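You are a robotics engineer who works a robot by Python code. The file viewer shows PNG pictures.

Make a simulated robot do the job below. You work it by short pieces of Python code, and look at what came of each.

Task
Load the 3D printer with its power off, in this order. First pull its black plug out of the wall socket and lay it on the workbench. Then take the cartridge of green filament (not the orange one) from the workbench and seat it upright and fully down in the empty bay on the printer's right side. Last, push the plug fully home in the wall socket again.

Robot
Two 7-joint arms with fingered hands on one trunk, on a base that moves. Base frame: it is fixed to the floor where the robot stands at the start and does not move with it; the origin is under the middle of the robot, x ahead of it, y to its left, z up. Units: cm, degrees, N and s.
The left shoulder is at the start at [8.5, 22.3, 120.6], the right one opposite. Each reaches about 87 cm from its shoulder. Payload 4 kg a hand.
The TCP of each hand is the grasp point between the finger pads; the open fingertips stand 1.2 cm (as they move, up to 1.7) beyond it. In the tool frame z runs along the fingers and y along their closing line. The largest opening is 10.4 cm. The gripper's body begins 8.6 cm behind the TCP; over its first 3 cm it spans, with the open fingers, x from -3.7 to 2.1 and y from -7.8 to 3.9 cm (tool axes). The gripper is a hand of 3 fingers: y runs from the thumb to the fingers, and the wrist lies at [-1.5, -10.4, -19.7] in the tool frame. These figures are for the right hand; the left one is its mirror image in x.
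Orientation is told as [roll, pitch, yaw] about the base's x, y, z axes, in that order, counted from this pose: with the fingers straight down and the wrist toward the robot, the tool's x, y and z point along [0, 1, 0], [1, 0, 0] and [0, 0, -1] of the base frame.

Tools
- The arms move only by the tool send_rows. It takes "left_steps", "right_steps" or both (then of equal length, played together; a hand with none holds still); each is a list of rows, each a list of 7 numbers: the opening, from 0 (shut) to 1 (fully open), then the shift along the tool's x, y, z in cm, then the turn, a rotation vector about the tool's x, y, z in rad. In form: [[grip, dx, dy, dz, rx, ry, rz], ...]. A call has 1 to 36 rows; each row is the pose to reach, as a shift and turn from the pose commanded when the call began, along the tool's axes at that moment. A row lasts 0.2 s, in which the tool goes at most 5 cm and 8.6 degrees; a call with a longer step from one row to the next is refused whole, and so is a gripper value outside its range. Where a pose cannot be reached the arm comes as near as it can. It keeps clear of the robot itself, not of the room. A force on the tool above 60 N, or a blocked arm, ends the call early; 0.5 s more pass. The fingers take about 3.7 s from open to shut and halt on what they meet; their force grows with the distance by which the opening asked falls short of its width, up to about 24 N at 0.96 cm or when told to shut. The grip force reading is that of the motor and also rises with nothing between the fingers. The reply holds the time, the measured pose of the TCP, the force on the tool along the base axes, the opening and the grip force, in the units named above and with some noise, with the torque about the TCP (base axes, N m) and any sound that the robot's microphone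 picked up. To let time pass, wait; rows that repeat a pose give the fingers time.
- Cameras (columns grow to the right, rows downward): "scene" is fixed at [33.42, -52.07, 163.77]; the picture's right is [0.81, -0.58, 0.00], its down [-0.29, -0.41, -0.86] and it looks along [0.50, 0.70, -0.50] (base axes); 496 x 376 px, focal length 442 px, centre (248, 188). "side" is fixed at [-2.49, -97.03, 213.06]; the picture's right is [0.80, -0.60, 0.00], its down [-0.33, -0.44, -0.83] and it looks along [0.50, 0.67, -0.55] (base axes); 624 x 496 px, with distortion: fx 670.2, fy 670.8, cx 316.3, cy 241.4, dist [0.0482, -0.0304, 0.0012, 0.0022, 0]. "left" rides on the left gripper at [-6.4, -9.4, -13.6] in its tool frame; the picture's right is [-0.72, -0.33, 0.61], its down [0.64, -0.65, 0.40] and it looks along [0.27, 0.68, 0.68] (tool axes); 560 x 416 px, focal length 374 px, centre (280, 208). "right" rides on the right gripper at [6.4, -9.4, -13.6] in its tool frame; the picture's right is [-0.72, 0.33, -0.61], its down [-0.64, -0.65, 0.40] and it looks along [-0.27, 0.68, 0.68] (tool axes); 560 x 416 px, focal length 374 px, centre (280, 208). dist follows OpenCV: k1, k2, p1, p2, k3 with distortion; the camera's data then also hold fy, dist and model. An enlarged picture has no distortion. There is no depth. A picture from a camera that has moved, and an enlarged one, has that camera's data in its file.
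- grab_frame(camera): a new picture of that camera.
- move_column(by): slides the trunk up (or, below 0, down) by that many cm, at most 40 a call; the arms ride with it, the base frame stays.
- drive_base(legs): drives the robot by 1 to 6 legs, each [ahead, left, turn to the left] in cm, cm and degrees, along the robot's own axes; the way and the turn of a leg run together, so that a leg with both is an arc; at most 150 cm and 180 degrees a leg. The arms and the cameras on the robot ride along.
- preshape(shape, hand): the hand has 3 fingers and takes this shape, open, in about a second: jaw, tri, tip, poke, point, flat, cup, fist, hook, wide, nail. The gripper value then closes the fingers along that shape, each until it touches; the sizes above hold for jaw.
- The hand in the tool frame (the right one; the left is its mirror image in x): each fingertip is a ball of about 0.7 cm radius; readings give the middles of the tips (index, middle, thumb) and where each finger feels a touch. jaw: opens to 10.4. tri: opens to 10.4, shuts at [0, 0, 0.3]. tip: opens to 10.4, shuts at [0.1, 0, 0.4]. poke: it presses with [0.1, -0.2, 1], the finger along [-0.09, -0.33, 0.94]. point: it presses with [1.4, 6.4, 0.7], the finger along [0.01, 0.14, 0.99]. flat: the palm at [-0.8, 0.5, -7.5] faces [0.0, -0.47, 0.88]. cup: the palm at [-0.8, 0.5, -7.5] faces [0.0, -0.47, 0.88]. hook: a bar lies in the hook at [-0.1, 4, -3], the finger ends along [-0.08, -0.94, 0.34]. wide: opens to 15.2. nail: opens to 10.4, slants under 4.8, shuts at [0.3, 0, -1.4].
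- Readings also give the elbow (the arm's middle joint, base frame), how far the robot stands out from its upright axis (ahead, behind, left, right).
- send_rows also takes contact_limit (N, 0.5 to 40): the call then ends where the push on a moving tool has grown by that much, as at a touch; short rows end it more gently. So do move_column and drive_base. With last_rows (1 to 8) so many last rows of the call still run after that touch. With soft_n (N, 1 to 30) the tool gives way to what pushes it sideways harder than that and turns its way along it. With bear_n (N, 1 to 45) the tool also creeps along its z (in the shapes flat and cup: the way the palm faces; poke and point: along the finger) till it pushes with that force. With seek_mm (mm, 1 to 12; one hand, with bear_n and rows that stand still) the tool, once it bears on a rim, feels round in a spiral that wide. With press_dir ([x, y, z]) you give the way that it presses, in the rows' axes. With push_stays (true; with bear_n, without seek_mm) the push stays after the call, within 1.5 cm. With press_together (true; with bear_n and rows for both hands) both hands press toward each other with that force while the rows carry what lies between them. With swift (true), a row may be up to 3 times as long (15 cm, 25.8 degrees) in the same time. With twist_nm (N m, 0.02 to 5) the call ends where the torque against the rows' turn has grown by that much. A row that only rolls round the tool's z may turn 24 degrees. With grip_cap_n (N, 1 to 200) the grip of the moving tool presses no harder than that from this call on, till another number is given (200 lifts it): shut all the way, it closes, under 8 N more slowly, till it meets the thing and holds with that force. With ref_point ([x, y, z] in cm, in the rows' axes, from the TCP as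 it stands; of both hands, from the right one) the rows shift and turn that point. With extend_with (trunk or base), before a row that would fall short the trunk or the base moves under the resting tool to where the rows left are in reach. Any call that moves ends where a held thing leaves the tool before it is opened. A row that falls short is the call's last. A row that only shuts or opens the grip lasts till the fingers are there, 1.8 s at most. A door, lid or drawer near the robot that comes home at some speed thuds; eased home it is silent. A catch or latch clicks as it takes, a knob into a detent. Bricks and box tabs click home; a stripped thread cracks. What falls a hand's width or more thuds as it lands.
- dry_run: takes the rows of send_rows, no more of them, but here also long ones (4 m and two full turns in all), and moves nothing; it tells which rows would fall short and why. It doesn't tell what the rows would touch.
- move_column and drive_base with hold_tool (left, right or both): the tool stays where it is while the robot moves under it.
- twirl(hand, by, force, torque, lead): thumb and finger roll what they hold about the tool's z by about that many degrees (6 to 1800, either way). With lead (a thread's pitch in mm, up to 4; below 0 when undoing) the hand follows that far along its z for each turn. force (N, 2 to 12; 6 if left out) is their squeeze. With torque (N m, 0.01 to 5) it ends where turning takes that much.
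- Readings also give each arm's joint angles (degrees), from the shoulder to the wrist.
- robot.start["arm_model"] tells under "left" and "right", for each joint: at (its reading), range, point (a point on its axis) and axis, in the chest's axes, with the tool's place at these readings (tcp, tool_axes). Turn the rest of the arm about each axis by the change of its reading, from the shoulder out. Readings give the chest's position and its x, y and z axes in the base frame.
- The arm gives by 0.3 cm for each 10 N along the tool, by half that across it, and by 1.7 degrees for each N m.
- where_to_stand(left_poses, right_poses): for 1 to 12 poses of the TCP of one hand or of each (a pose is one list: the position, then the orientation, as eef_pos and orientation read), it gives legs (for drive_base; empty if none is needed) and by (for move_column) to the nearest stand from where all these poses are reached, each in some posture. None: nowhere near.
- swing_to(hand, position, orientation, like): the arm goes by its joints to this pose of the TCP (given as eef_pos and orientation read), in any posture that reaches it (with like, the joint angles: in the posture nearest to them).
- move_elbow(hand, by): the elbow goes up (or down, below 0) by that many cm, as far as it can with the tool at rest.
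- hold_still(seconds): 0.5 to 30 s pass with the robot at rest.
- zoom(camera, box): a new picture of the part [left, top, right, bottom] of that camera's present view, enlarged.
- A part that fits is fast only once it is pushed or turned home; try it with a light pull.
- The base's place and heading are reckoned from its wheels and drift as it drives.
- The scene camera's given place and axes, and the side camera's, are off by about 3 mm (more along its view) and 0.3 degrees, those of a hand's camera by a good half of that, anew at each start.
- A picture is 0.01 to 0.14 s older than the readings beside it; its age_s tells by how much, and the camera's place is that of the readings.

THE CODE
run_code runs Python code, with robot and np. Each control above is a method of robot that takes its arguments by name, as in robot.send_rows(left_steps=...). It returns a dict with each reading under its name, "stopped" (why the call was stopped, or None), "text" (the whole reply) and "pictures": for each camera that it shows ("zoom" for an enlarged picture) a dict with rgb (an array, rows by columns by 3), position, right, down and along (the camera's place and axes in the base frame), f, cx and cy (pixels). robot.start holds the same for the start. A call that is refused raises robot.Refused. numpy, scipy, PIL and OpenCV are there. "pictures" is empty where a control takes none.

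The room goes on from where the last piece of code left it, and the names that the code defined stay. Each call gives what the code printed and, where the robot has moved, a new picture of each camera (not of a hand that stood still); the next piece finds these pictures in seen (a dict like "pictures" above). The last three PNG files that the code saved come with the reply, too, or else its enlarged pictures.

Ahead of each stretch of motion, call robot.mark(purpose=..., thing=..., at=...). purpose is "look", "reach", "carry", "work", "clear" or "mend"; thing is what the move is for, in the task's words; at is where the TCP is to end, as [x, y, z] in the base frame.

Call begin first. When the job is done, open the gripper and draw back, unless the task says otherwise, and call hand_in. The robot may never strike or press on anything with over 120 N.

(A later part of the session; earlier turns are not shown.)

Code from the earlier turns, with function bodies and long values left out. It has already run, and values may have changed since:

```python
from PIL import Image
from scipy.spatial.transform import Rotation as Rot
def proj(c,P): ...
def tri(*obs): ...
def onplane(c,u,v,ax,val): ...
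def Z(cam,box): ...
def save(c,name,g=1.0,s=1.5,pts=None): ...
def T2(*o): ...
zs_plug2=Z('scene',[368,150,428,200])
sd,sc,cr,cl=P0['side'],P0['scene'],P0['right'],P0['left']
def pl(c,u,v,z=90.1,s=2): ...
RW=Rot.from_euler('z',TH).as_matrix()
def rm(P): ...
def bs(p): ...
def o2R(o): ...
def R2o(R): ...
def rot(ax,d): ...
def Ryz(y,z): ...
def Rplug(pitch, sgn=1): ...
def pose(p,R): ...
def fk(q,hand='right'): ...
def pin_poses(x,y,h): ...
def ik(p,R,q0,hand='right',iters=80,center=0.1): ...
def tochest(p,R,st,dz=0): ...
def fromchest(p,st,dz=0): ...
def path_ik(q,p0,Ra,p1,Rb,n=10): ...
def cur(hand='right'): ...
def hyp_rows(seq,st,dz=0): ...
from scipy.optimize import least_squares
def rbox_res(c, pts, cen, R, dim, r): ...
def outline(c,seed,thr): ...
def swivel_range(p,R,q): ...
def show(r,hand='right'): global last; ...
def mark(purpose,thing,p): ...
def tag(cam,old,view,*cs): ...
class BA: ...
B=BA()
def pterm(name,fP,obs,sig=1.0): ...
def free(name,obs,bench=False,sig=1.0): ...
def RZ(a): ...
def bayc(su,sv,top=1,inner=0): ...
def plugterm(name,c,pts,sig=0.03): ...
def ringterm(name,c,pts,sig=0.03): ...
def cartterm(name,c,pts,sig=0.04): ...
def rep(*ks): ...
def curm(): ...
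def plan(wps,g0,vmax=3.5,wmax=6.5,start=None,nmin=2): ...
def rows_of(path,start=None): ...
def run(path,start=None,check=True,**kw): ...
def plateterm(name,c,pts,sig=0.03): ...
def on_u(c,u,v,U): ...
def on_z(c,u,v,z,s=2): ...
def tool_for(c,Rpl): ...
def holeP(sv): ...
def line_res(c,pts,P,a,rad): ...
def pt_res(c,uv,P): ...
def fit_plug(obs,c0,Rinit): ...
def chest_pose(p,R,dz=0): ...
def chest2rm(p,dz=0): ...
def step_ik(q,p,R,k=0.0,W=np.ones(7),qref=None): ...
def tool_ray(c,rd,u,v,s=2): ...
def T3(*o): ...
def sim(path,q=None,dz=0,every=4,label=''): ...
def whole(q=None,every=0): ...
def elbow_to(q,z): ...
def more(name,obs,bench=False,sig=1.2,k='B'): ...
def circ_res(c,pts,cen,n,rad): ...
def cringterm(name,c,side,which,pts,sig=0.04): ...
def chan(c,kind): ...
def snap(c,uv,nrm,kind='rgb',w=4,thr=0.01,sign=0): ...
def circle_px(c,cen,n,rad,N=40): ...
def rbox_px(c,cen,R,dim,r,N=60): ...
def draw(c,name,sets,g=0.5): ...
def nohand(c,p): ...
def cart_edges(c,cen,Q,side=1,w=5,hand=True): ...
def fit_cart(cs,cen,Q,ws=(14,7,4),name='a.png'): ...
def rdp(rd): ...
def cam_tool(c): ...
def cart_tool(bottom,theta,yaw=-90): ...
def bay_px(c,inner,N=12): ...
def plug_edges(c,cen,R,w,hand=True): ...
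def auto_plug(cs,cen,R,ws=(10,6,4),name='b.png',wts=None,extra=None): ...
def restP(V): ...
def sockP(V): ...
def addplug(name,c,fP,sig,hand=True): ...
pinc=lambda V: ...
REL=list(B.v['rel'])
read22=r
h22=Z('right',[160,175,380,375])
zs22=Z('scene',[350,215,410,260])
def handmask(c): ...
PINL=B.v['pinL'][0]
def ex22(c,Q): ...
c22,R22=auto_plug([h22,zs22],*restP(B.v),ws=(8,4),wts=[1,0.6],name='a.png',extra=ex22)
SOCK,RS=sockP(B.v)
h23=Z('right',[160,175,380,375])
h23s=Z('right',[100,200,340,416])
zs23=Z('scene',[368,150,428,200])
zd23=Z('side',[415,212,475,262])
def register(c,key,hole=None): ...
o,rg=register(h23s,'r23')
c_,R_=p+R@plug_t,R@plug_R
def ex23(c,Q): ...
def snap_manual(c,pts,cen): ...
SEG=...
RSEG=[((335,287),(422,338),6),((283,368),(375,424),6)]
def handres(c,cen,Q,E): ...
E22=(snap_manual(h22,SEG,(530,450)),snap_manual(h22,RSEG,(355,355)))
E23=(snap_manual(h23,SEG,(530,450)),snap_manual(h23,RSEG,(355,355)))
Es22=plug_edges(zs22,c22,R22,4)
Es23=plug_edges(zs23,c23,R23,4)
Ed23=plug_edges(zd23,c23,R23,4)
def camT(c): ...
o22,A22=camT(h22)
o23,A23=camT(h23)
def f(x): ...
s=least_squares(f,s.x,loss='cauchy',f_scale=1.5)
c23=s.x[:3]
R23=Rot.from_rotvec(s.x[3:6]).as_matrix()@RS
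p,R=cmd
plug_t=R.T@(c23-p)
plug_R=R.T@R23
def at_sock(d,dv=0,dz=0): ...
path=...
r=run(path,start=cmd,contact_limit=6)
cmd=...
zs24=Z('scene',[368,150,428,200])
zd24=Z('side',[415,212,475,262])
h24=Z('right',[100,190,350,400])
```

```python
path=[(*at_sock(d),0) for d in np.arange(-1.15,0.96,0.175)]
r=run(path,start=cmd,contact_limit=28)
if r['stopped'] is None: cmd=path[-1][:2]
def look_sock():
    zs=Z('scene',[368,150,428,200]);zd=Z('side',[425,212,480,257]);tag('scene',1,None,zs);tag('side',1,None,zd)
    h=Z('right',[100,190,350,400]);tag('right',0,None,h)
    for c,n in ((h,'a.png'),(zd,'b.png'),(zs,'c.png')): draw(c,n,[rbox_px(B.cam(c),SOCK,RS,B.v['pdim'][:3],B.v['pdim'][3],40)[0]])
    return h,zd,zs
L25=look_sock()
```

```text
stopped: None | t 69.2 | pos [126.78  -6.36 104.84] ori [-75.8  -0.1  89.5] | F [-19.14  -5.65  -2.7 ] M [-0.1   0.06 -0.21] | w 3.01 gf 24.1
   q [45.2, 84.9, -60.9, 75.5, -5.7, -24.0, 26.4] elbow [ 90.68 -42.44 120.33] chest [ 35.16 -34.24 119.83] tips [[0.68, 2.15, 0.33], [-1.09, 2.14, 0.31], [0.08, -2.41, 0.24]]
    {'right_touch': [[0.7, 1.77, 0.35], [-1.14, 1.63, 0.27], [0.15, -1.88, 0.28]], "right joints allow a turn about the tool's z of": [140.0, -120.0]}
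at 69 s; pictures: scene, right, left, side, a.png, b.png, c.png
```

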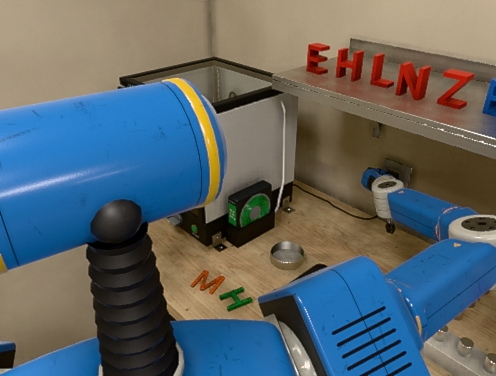

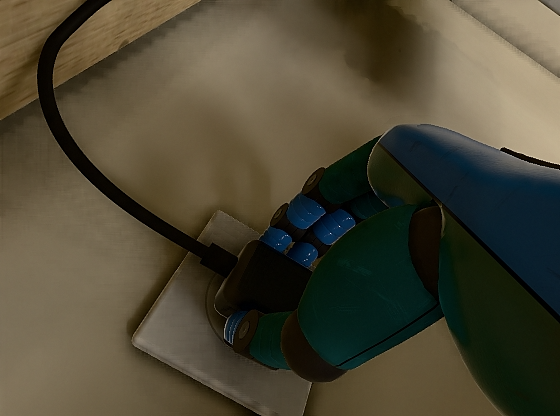

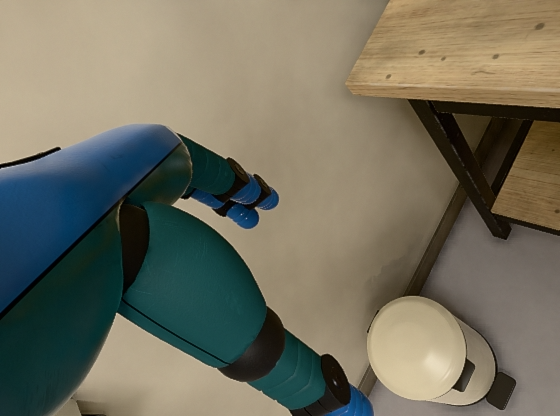

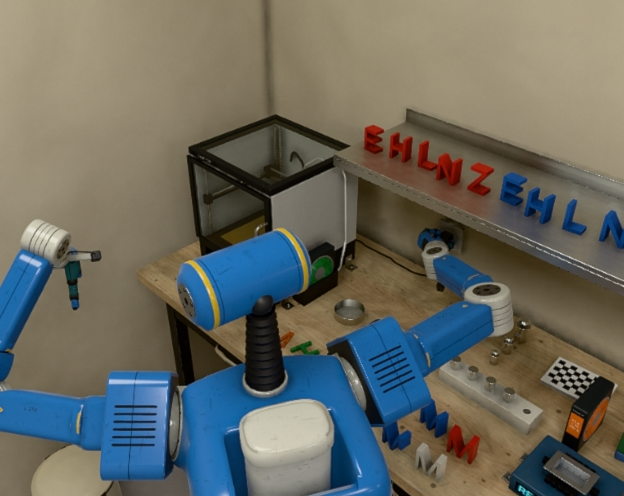

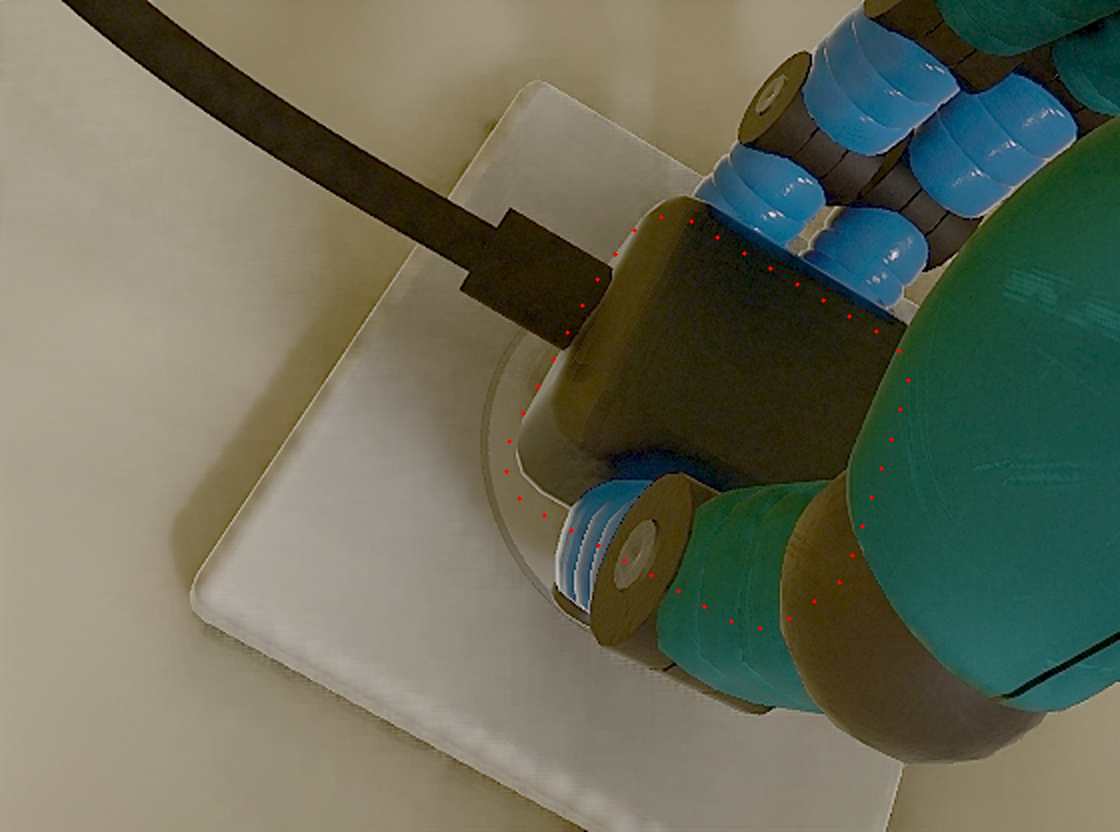

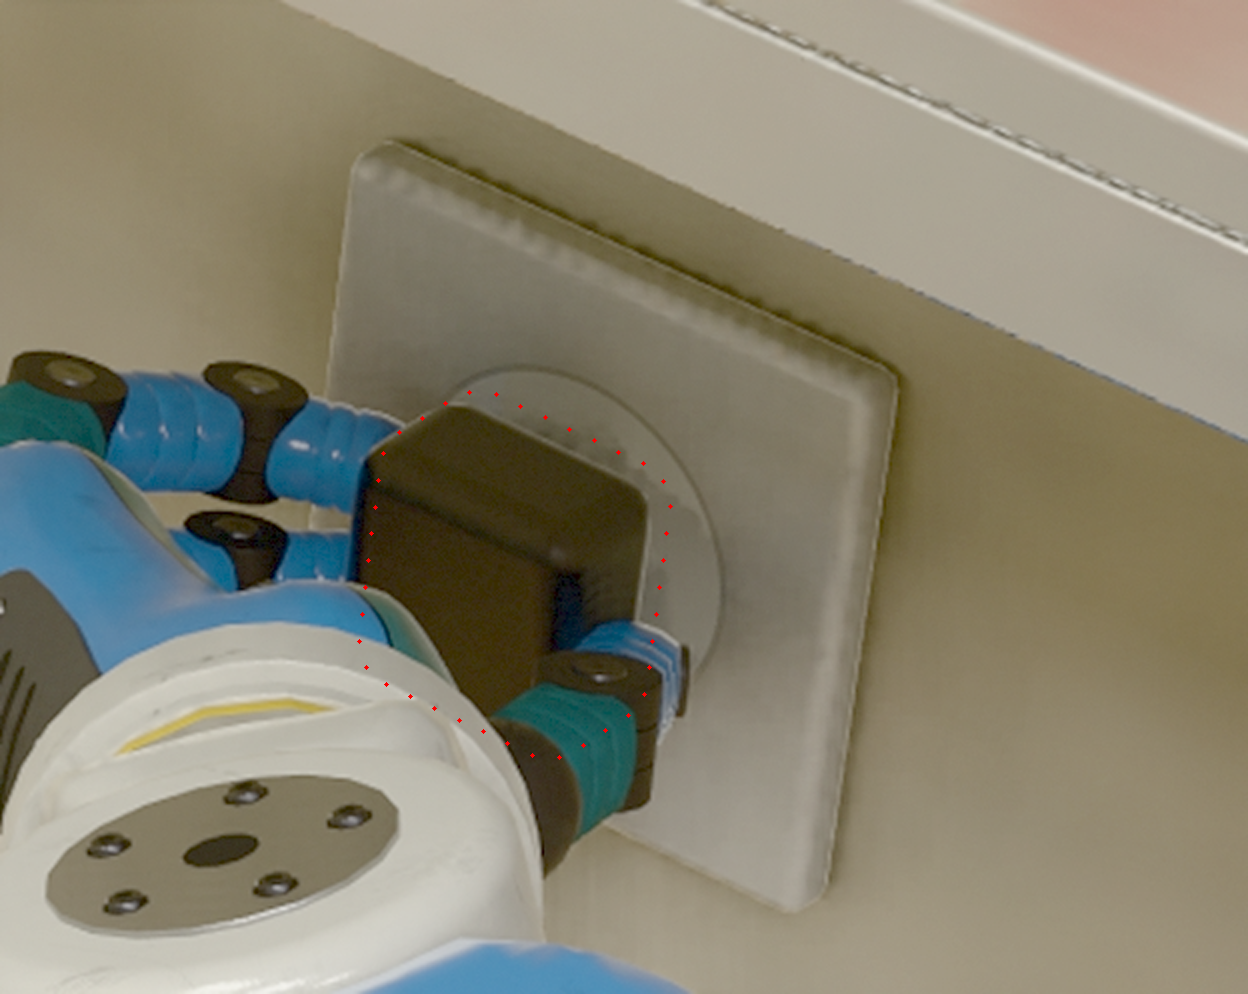

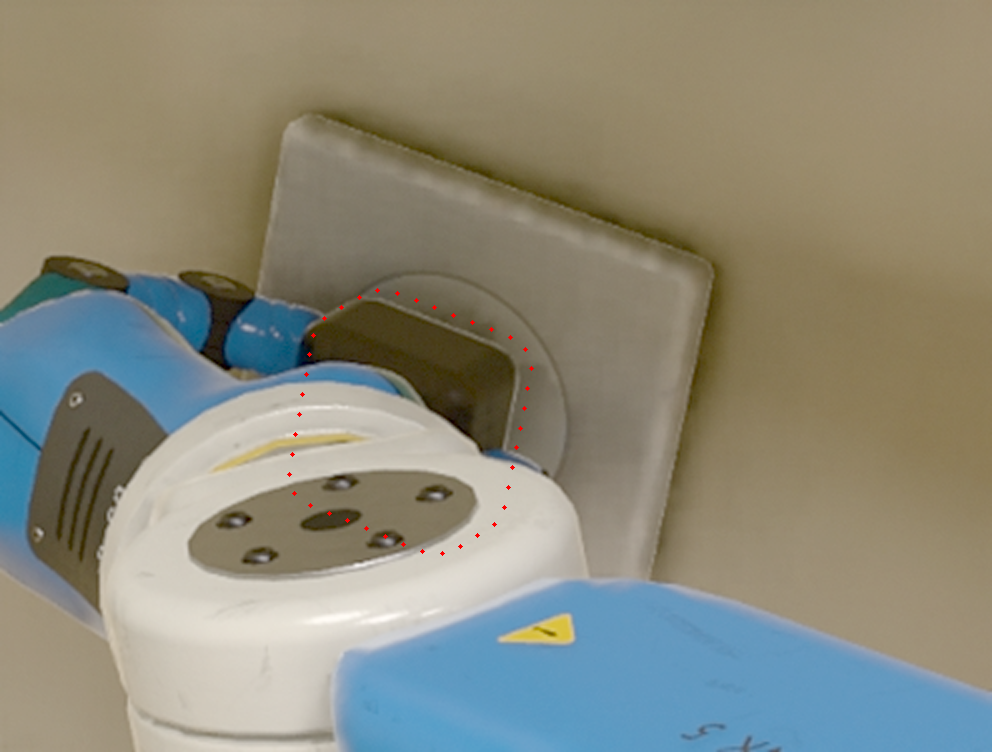

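```python
path=[(*at_sock(0.95+d,-0.28*min(1,d/0.45),-0.13*min(1,d/0.45)),0) for d in np.arange(0.15,0.91,0.15)]
r=run(path,start=cmd,contact_limit=15)
if r['stopped'] is None: cmd=path[-1][:2]
L26=look_sock()
```

```text
stopped: None | t 70.8 | pos [127.25  -6.41 104.78] ori [-75.8  -0.1  89.7] | F [-23.63  -4.53  -2.1 ] M [-0.11  0.05 -0.19] | w 3.05 gf 24.2
   q [45.2, 84.2, -60.7, 73.4, -6.0, -22.1, 26.4] elbow [ 90.95 -42.06 119.7 ] chest [ 35.01 -34.17 119.89] tips [[0.68, 2.15, 0.33], [-1.12, 2.21, 0.27], [0.12, -2.37, 0.36]]
    {'right_touch': [[0.63, 1.71, 0.24], [-1.13, 1.7, 0.33], [0.12, -1.91, 0.19]], "right joints allow a turn about the tool's z of": [130.0, -30.0], 'heard': 'snap'}
at 71 s; pictures: scene, right, side, a.png, b.png, c.png
```

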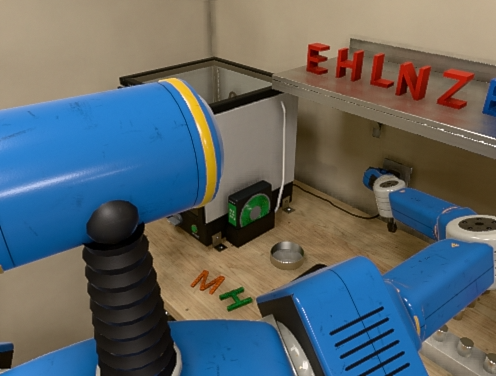

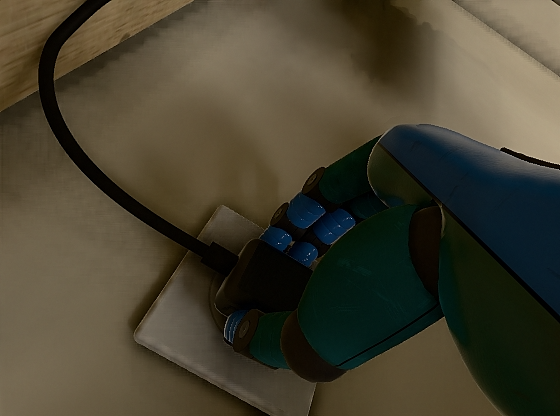

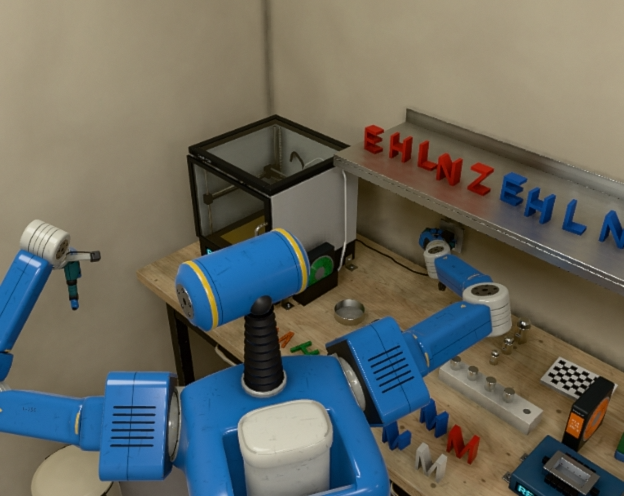

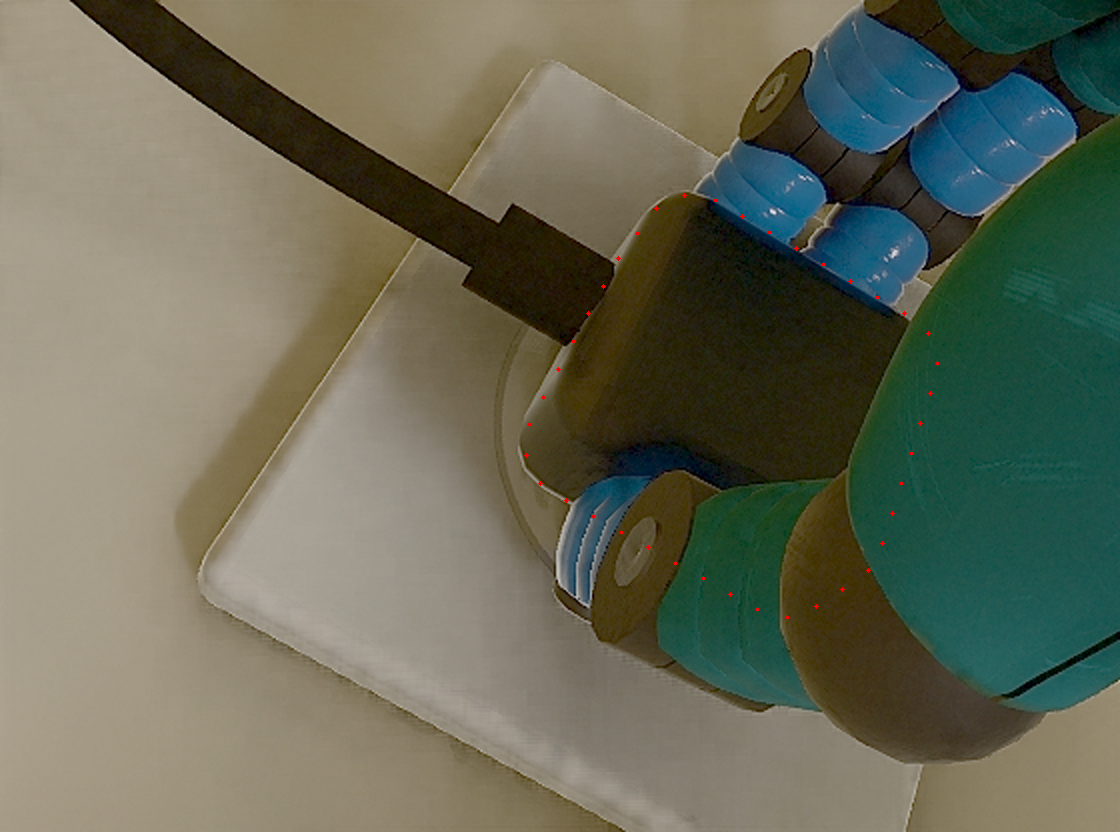

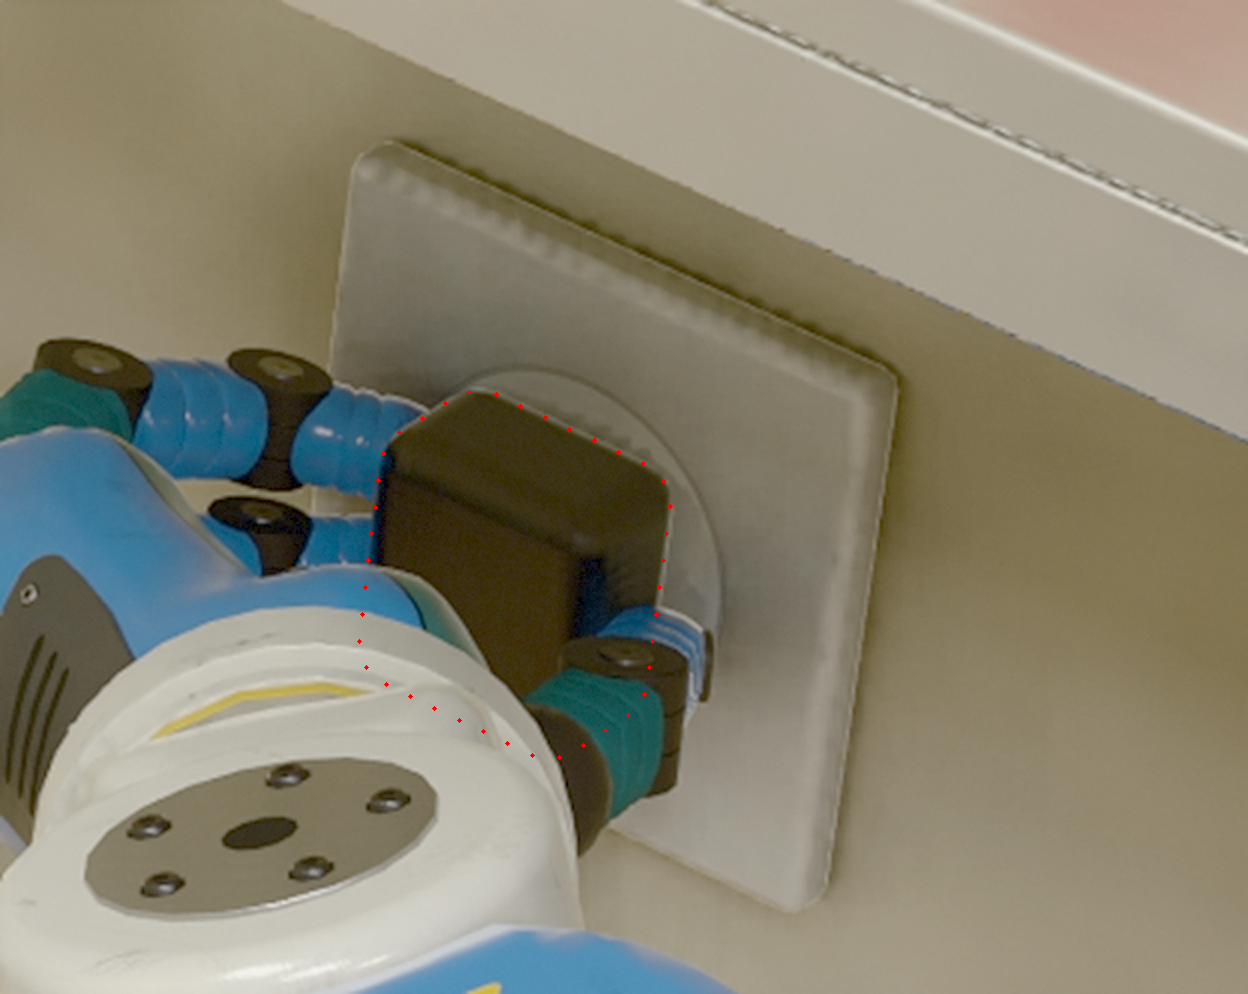

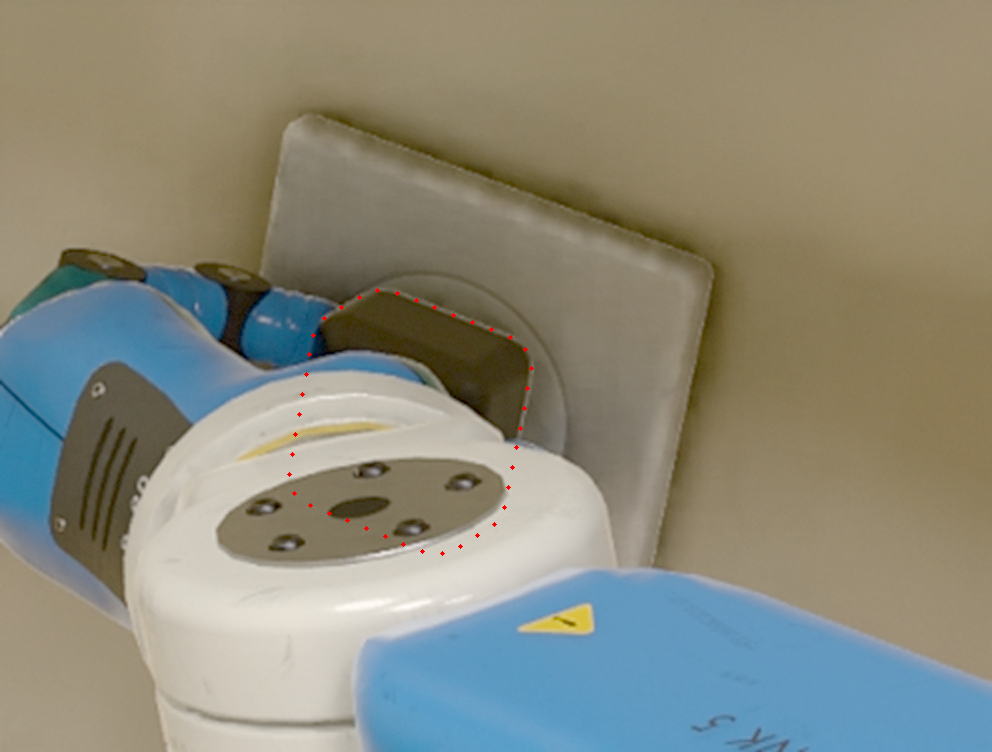

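```python
mark('work','black plug',at_sock(-0.2)[0])
path=[(*at_sock(*a),0) for a in [(1.5,-0.24,-0.11),(1.0,-0.18,-0.08),(0.5,-0.12,-0.05),(0.1,-0.07,-0.03),(-0.2,-0.05,-0.02),(-0.2,-0.05,-0.02)]]
r=run(path,start=cmd);cmd=path[-1][:2]
L27=look_sock()
```

```text
stopped: None | t 72.0 | pos [127.14  -6.61 104.73] ori [-76.   -0.4  89.2] | F [3.37 1.76 1.8 ] M [ 0.04  0.02 -0.06] | w 3.01 gf 23.5
   q [44.4, 85.6, -59.9, 76.9, -6.1, -25.0, 26.6] elbow [ 90.93 -42.53 120.33] chest [ 35.73 -34.3  119.92] tips [[0.62, 2.17, 0.33], [-1.08, 2.31, 0.37], [0.01, -2.26, 0.2]]
    {'right_touch': [[0.64, 1.87, 0.41], [-1.08, 1.87, 0.42], [0.09, -1.76, 0.13]], "right joints allow a turn about the tool's z of": [160.0, -140.0]}
at 72 s; pictures: scene, left, side, a.png, b.png, c.png
```

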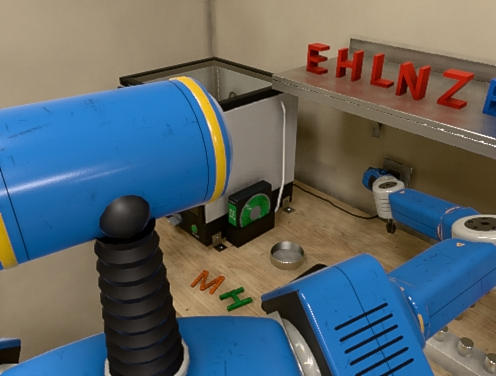

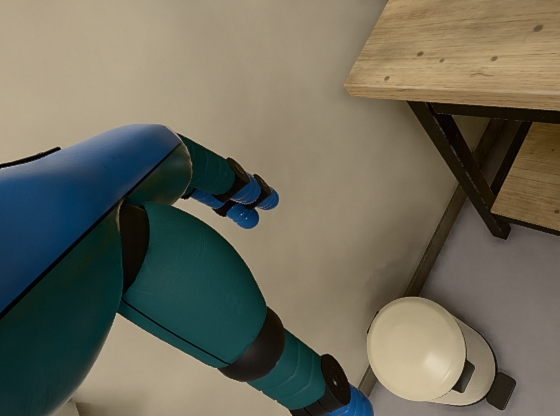

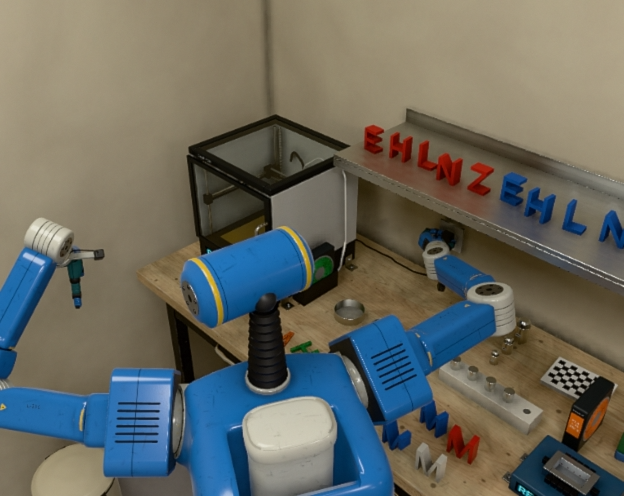

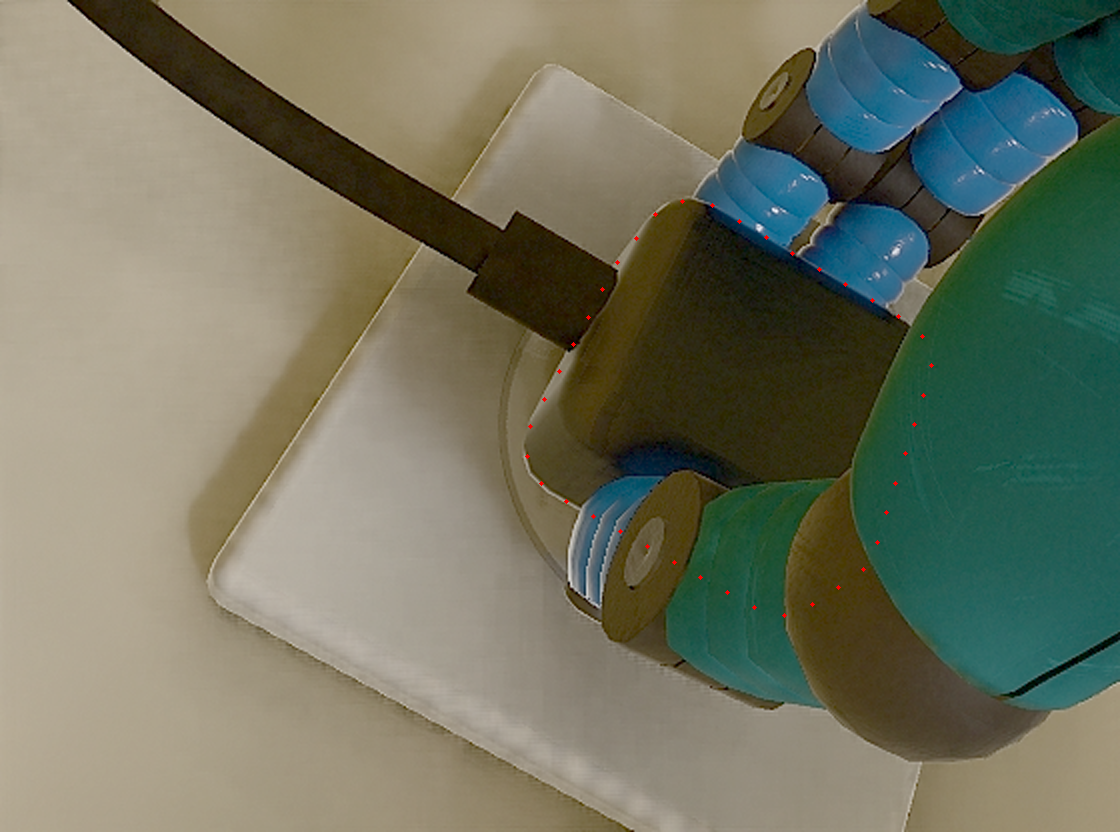

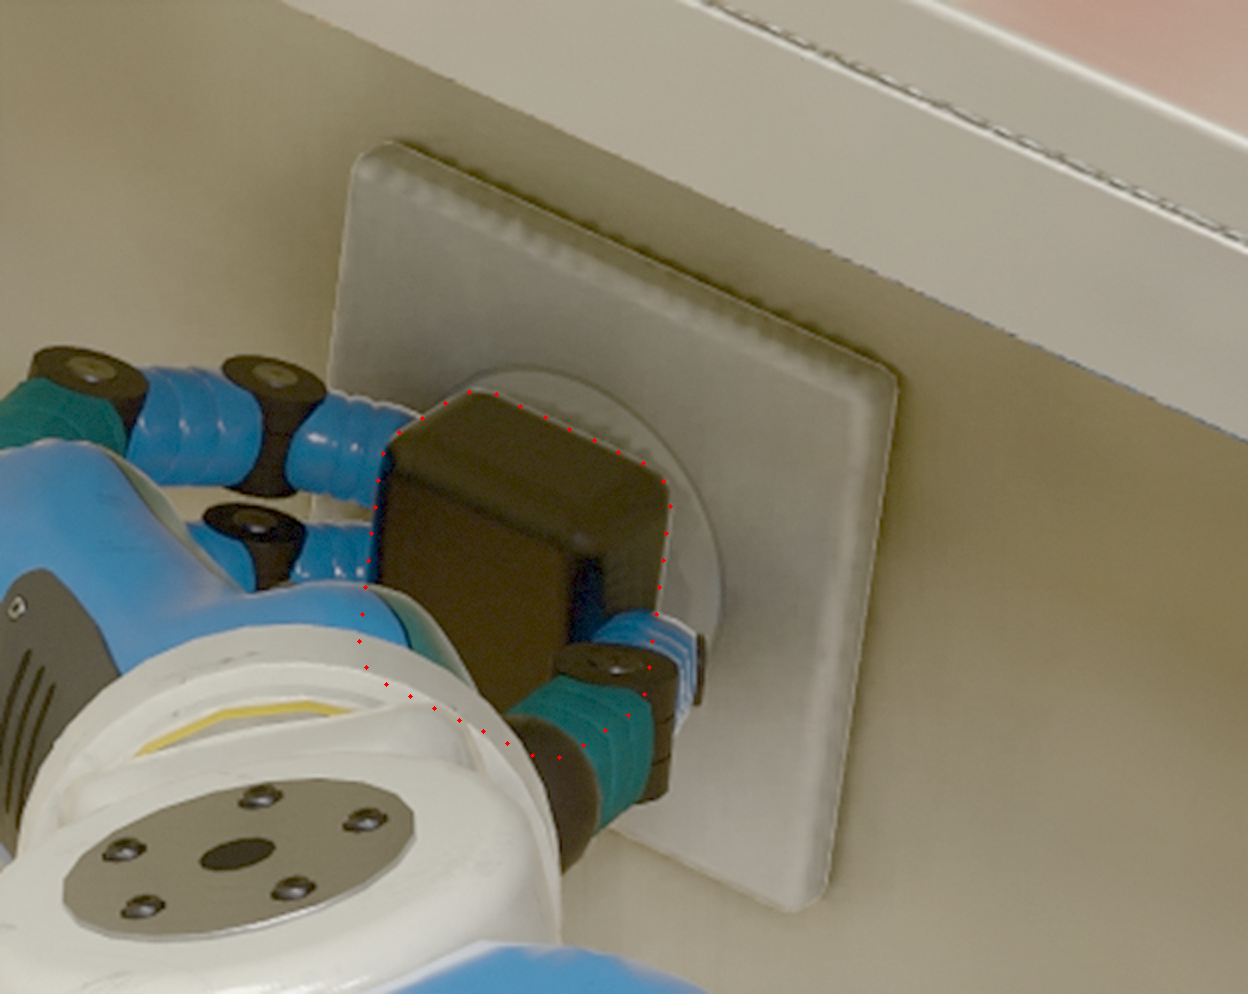

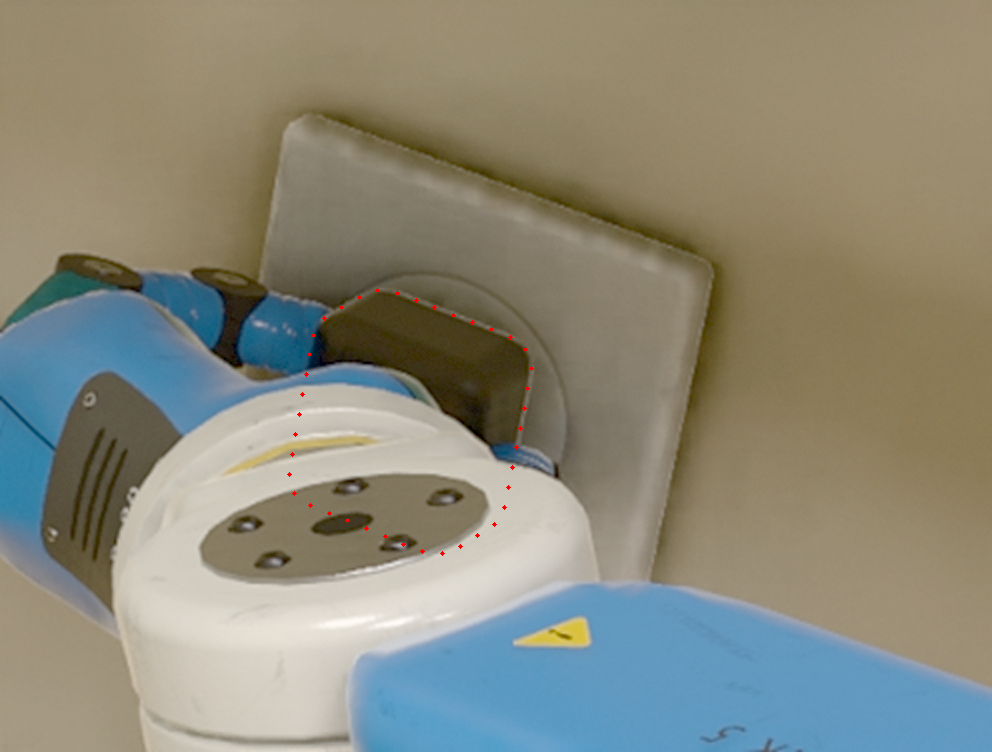

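```python
pe=np.array([108,-7,107.5]);mark('clear','black plug',pe)
p0_,R0_=at_sock(0.0)
path=[(p0_,R0_,g) for g in (0.33,0.385,0.44,0.49)]+plan([(p0_+[-5,0,0.6],R0_,0.65),(pe,R0_,1.0)],0.49,vmax=2.6,start=(p0_,R0_))
sim(path,every=0)
r=run(path,start=cmd)
zs=Z('scene',[368,150,428,200]);zd=Z('side',[425,212,480,257])
g=lambda c:(255*(c['rgb']/255.)**0.55).astype(np.uint8)
Image.fromarray(np.hstack([g(zs_plug2),g(zs)])).save('a.png')
zc=Z('scene',[220,165,300,250]);tag('scene',1,None,zc);save(zc,'b.png',0.5,2)
zz=Z('side',[180,200,300,290]);Image.fromarray(np.vstack([np.hstack([sd['rgb'],robot.grab_frame(camera='side')['pictures']['side']['rgb']]),np.hstack([zz['rgb'],Z('side',[330,290,624,496])['rgb']])])).save('c.png')
```

```text
12 [ 42.  98. -59. 121.   0. -58.  26.] tcp [108.  -7. 108.] el [ 90. -47. 125.] wr [ 89. -17. 114.] minz 120.1
stopped: None | t 76.1 | pos [107.91  -7.14 107.59] ori [-76.1  -0.3  89.3] | F [ 0.   -0.71  0.3 ] M [ 0.    0.01 -0.02] | w 10.39 gf 0.0
   q [43.0, 98.8, -60.2, 121.3, -0.6, -57.5, 27.6] elbow [ 89.46 -47.73 125.5 ] chest [ 35.66 -34.41 119.87] tips [[0.55, 5.92, 0.29], [-1.09, 5.84, 0.43], [0.04, -5.89, 0.2]]
    {"right joints allow a turn about the tool's z of": [240.0, -230.0]}
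at 76 s; pictures: scene, right, side, a.png, b.png, c.png
```

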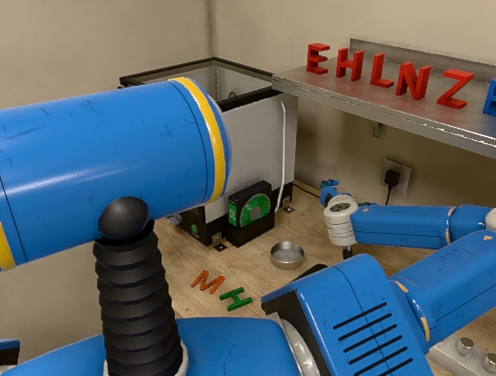

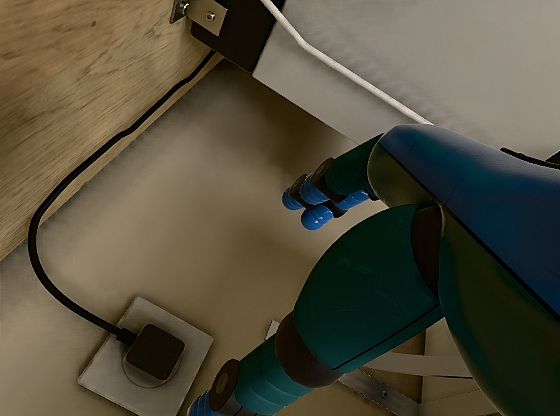

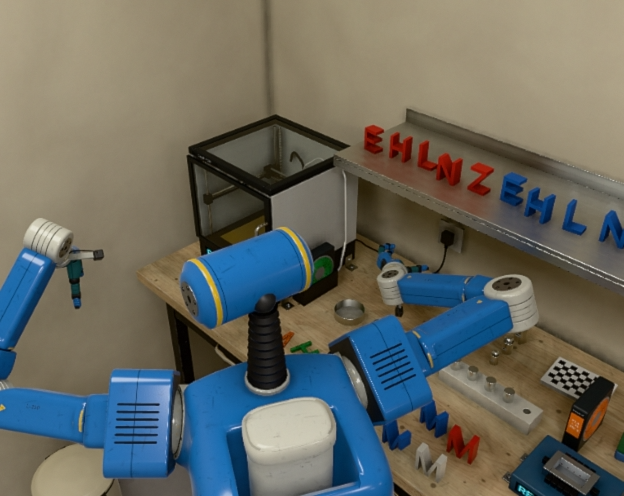

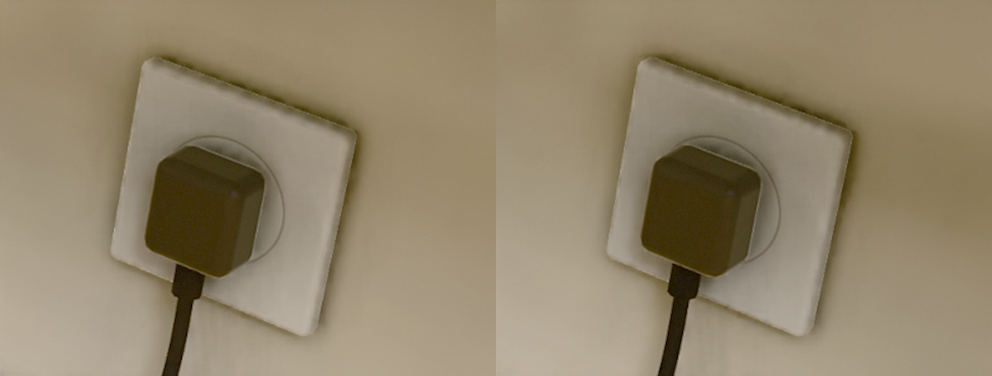

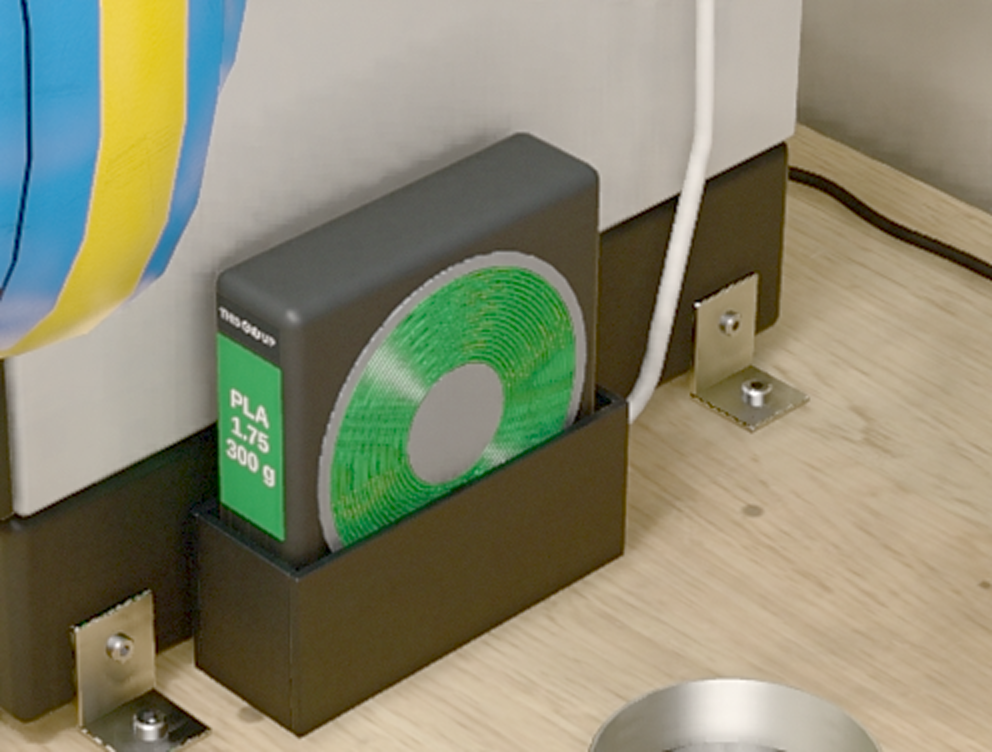

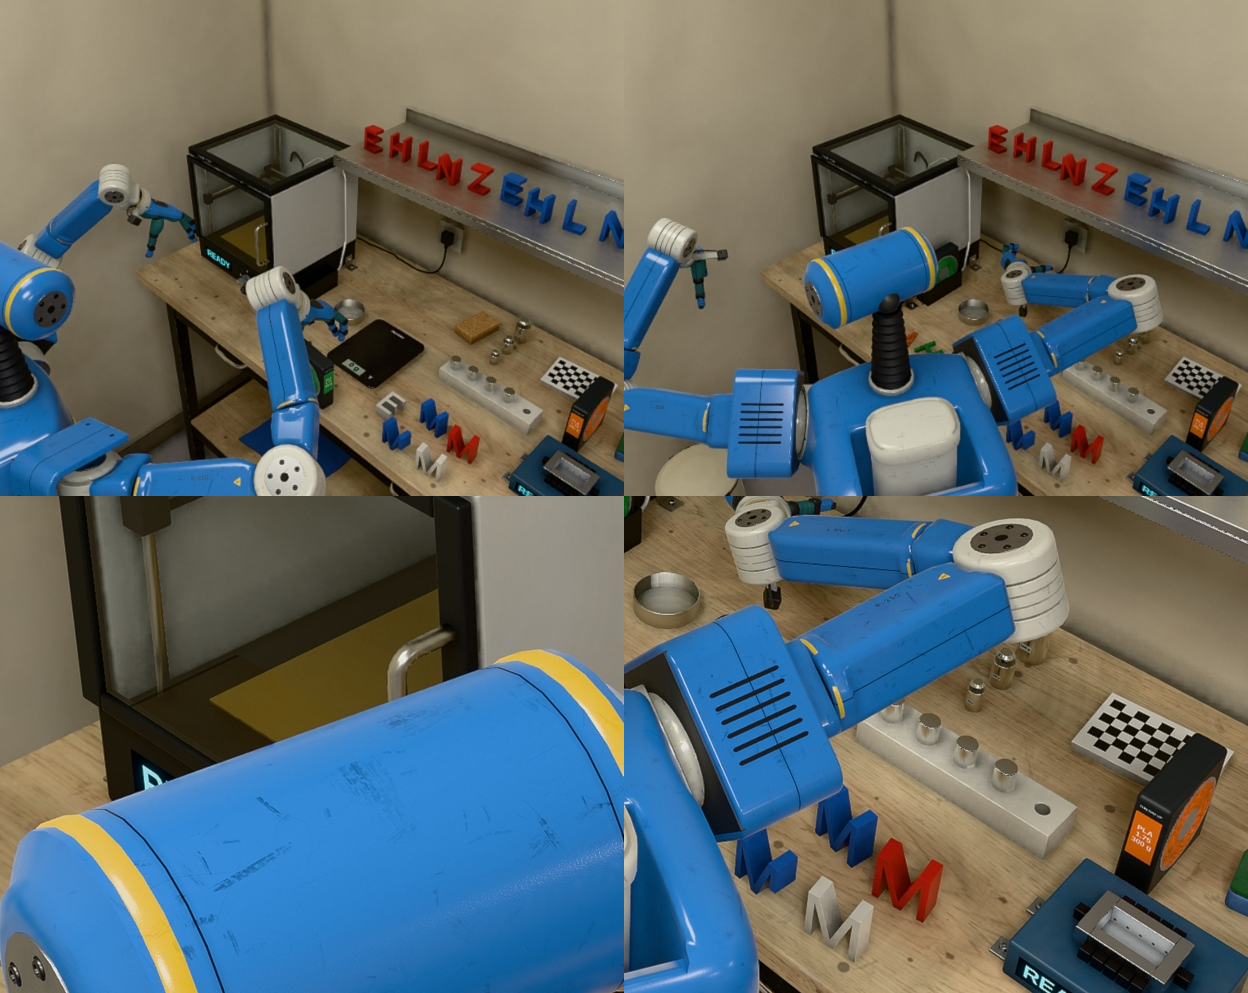

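Request:
hand_in()

```text
Handed in.
```

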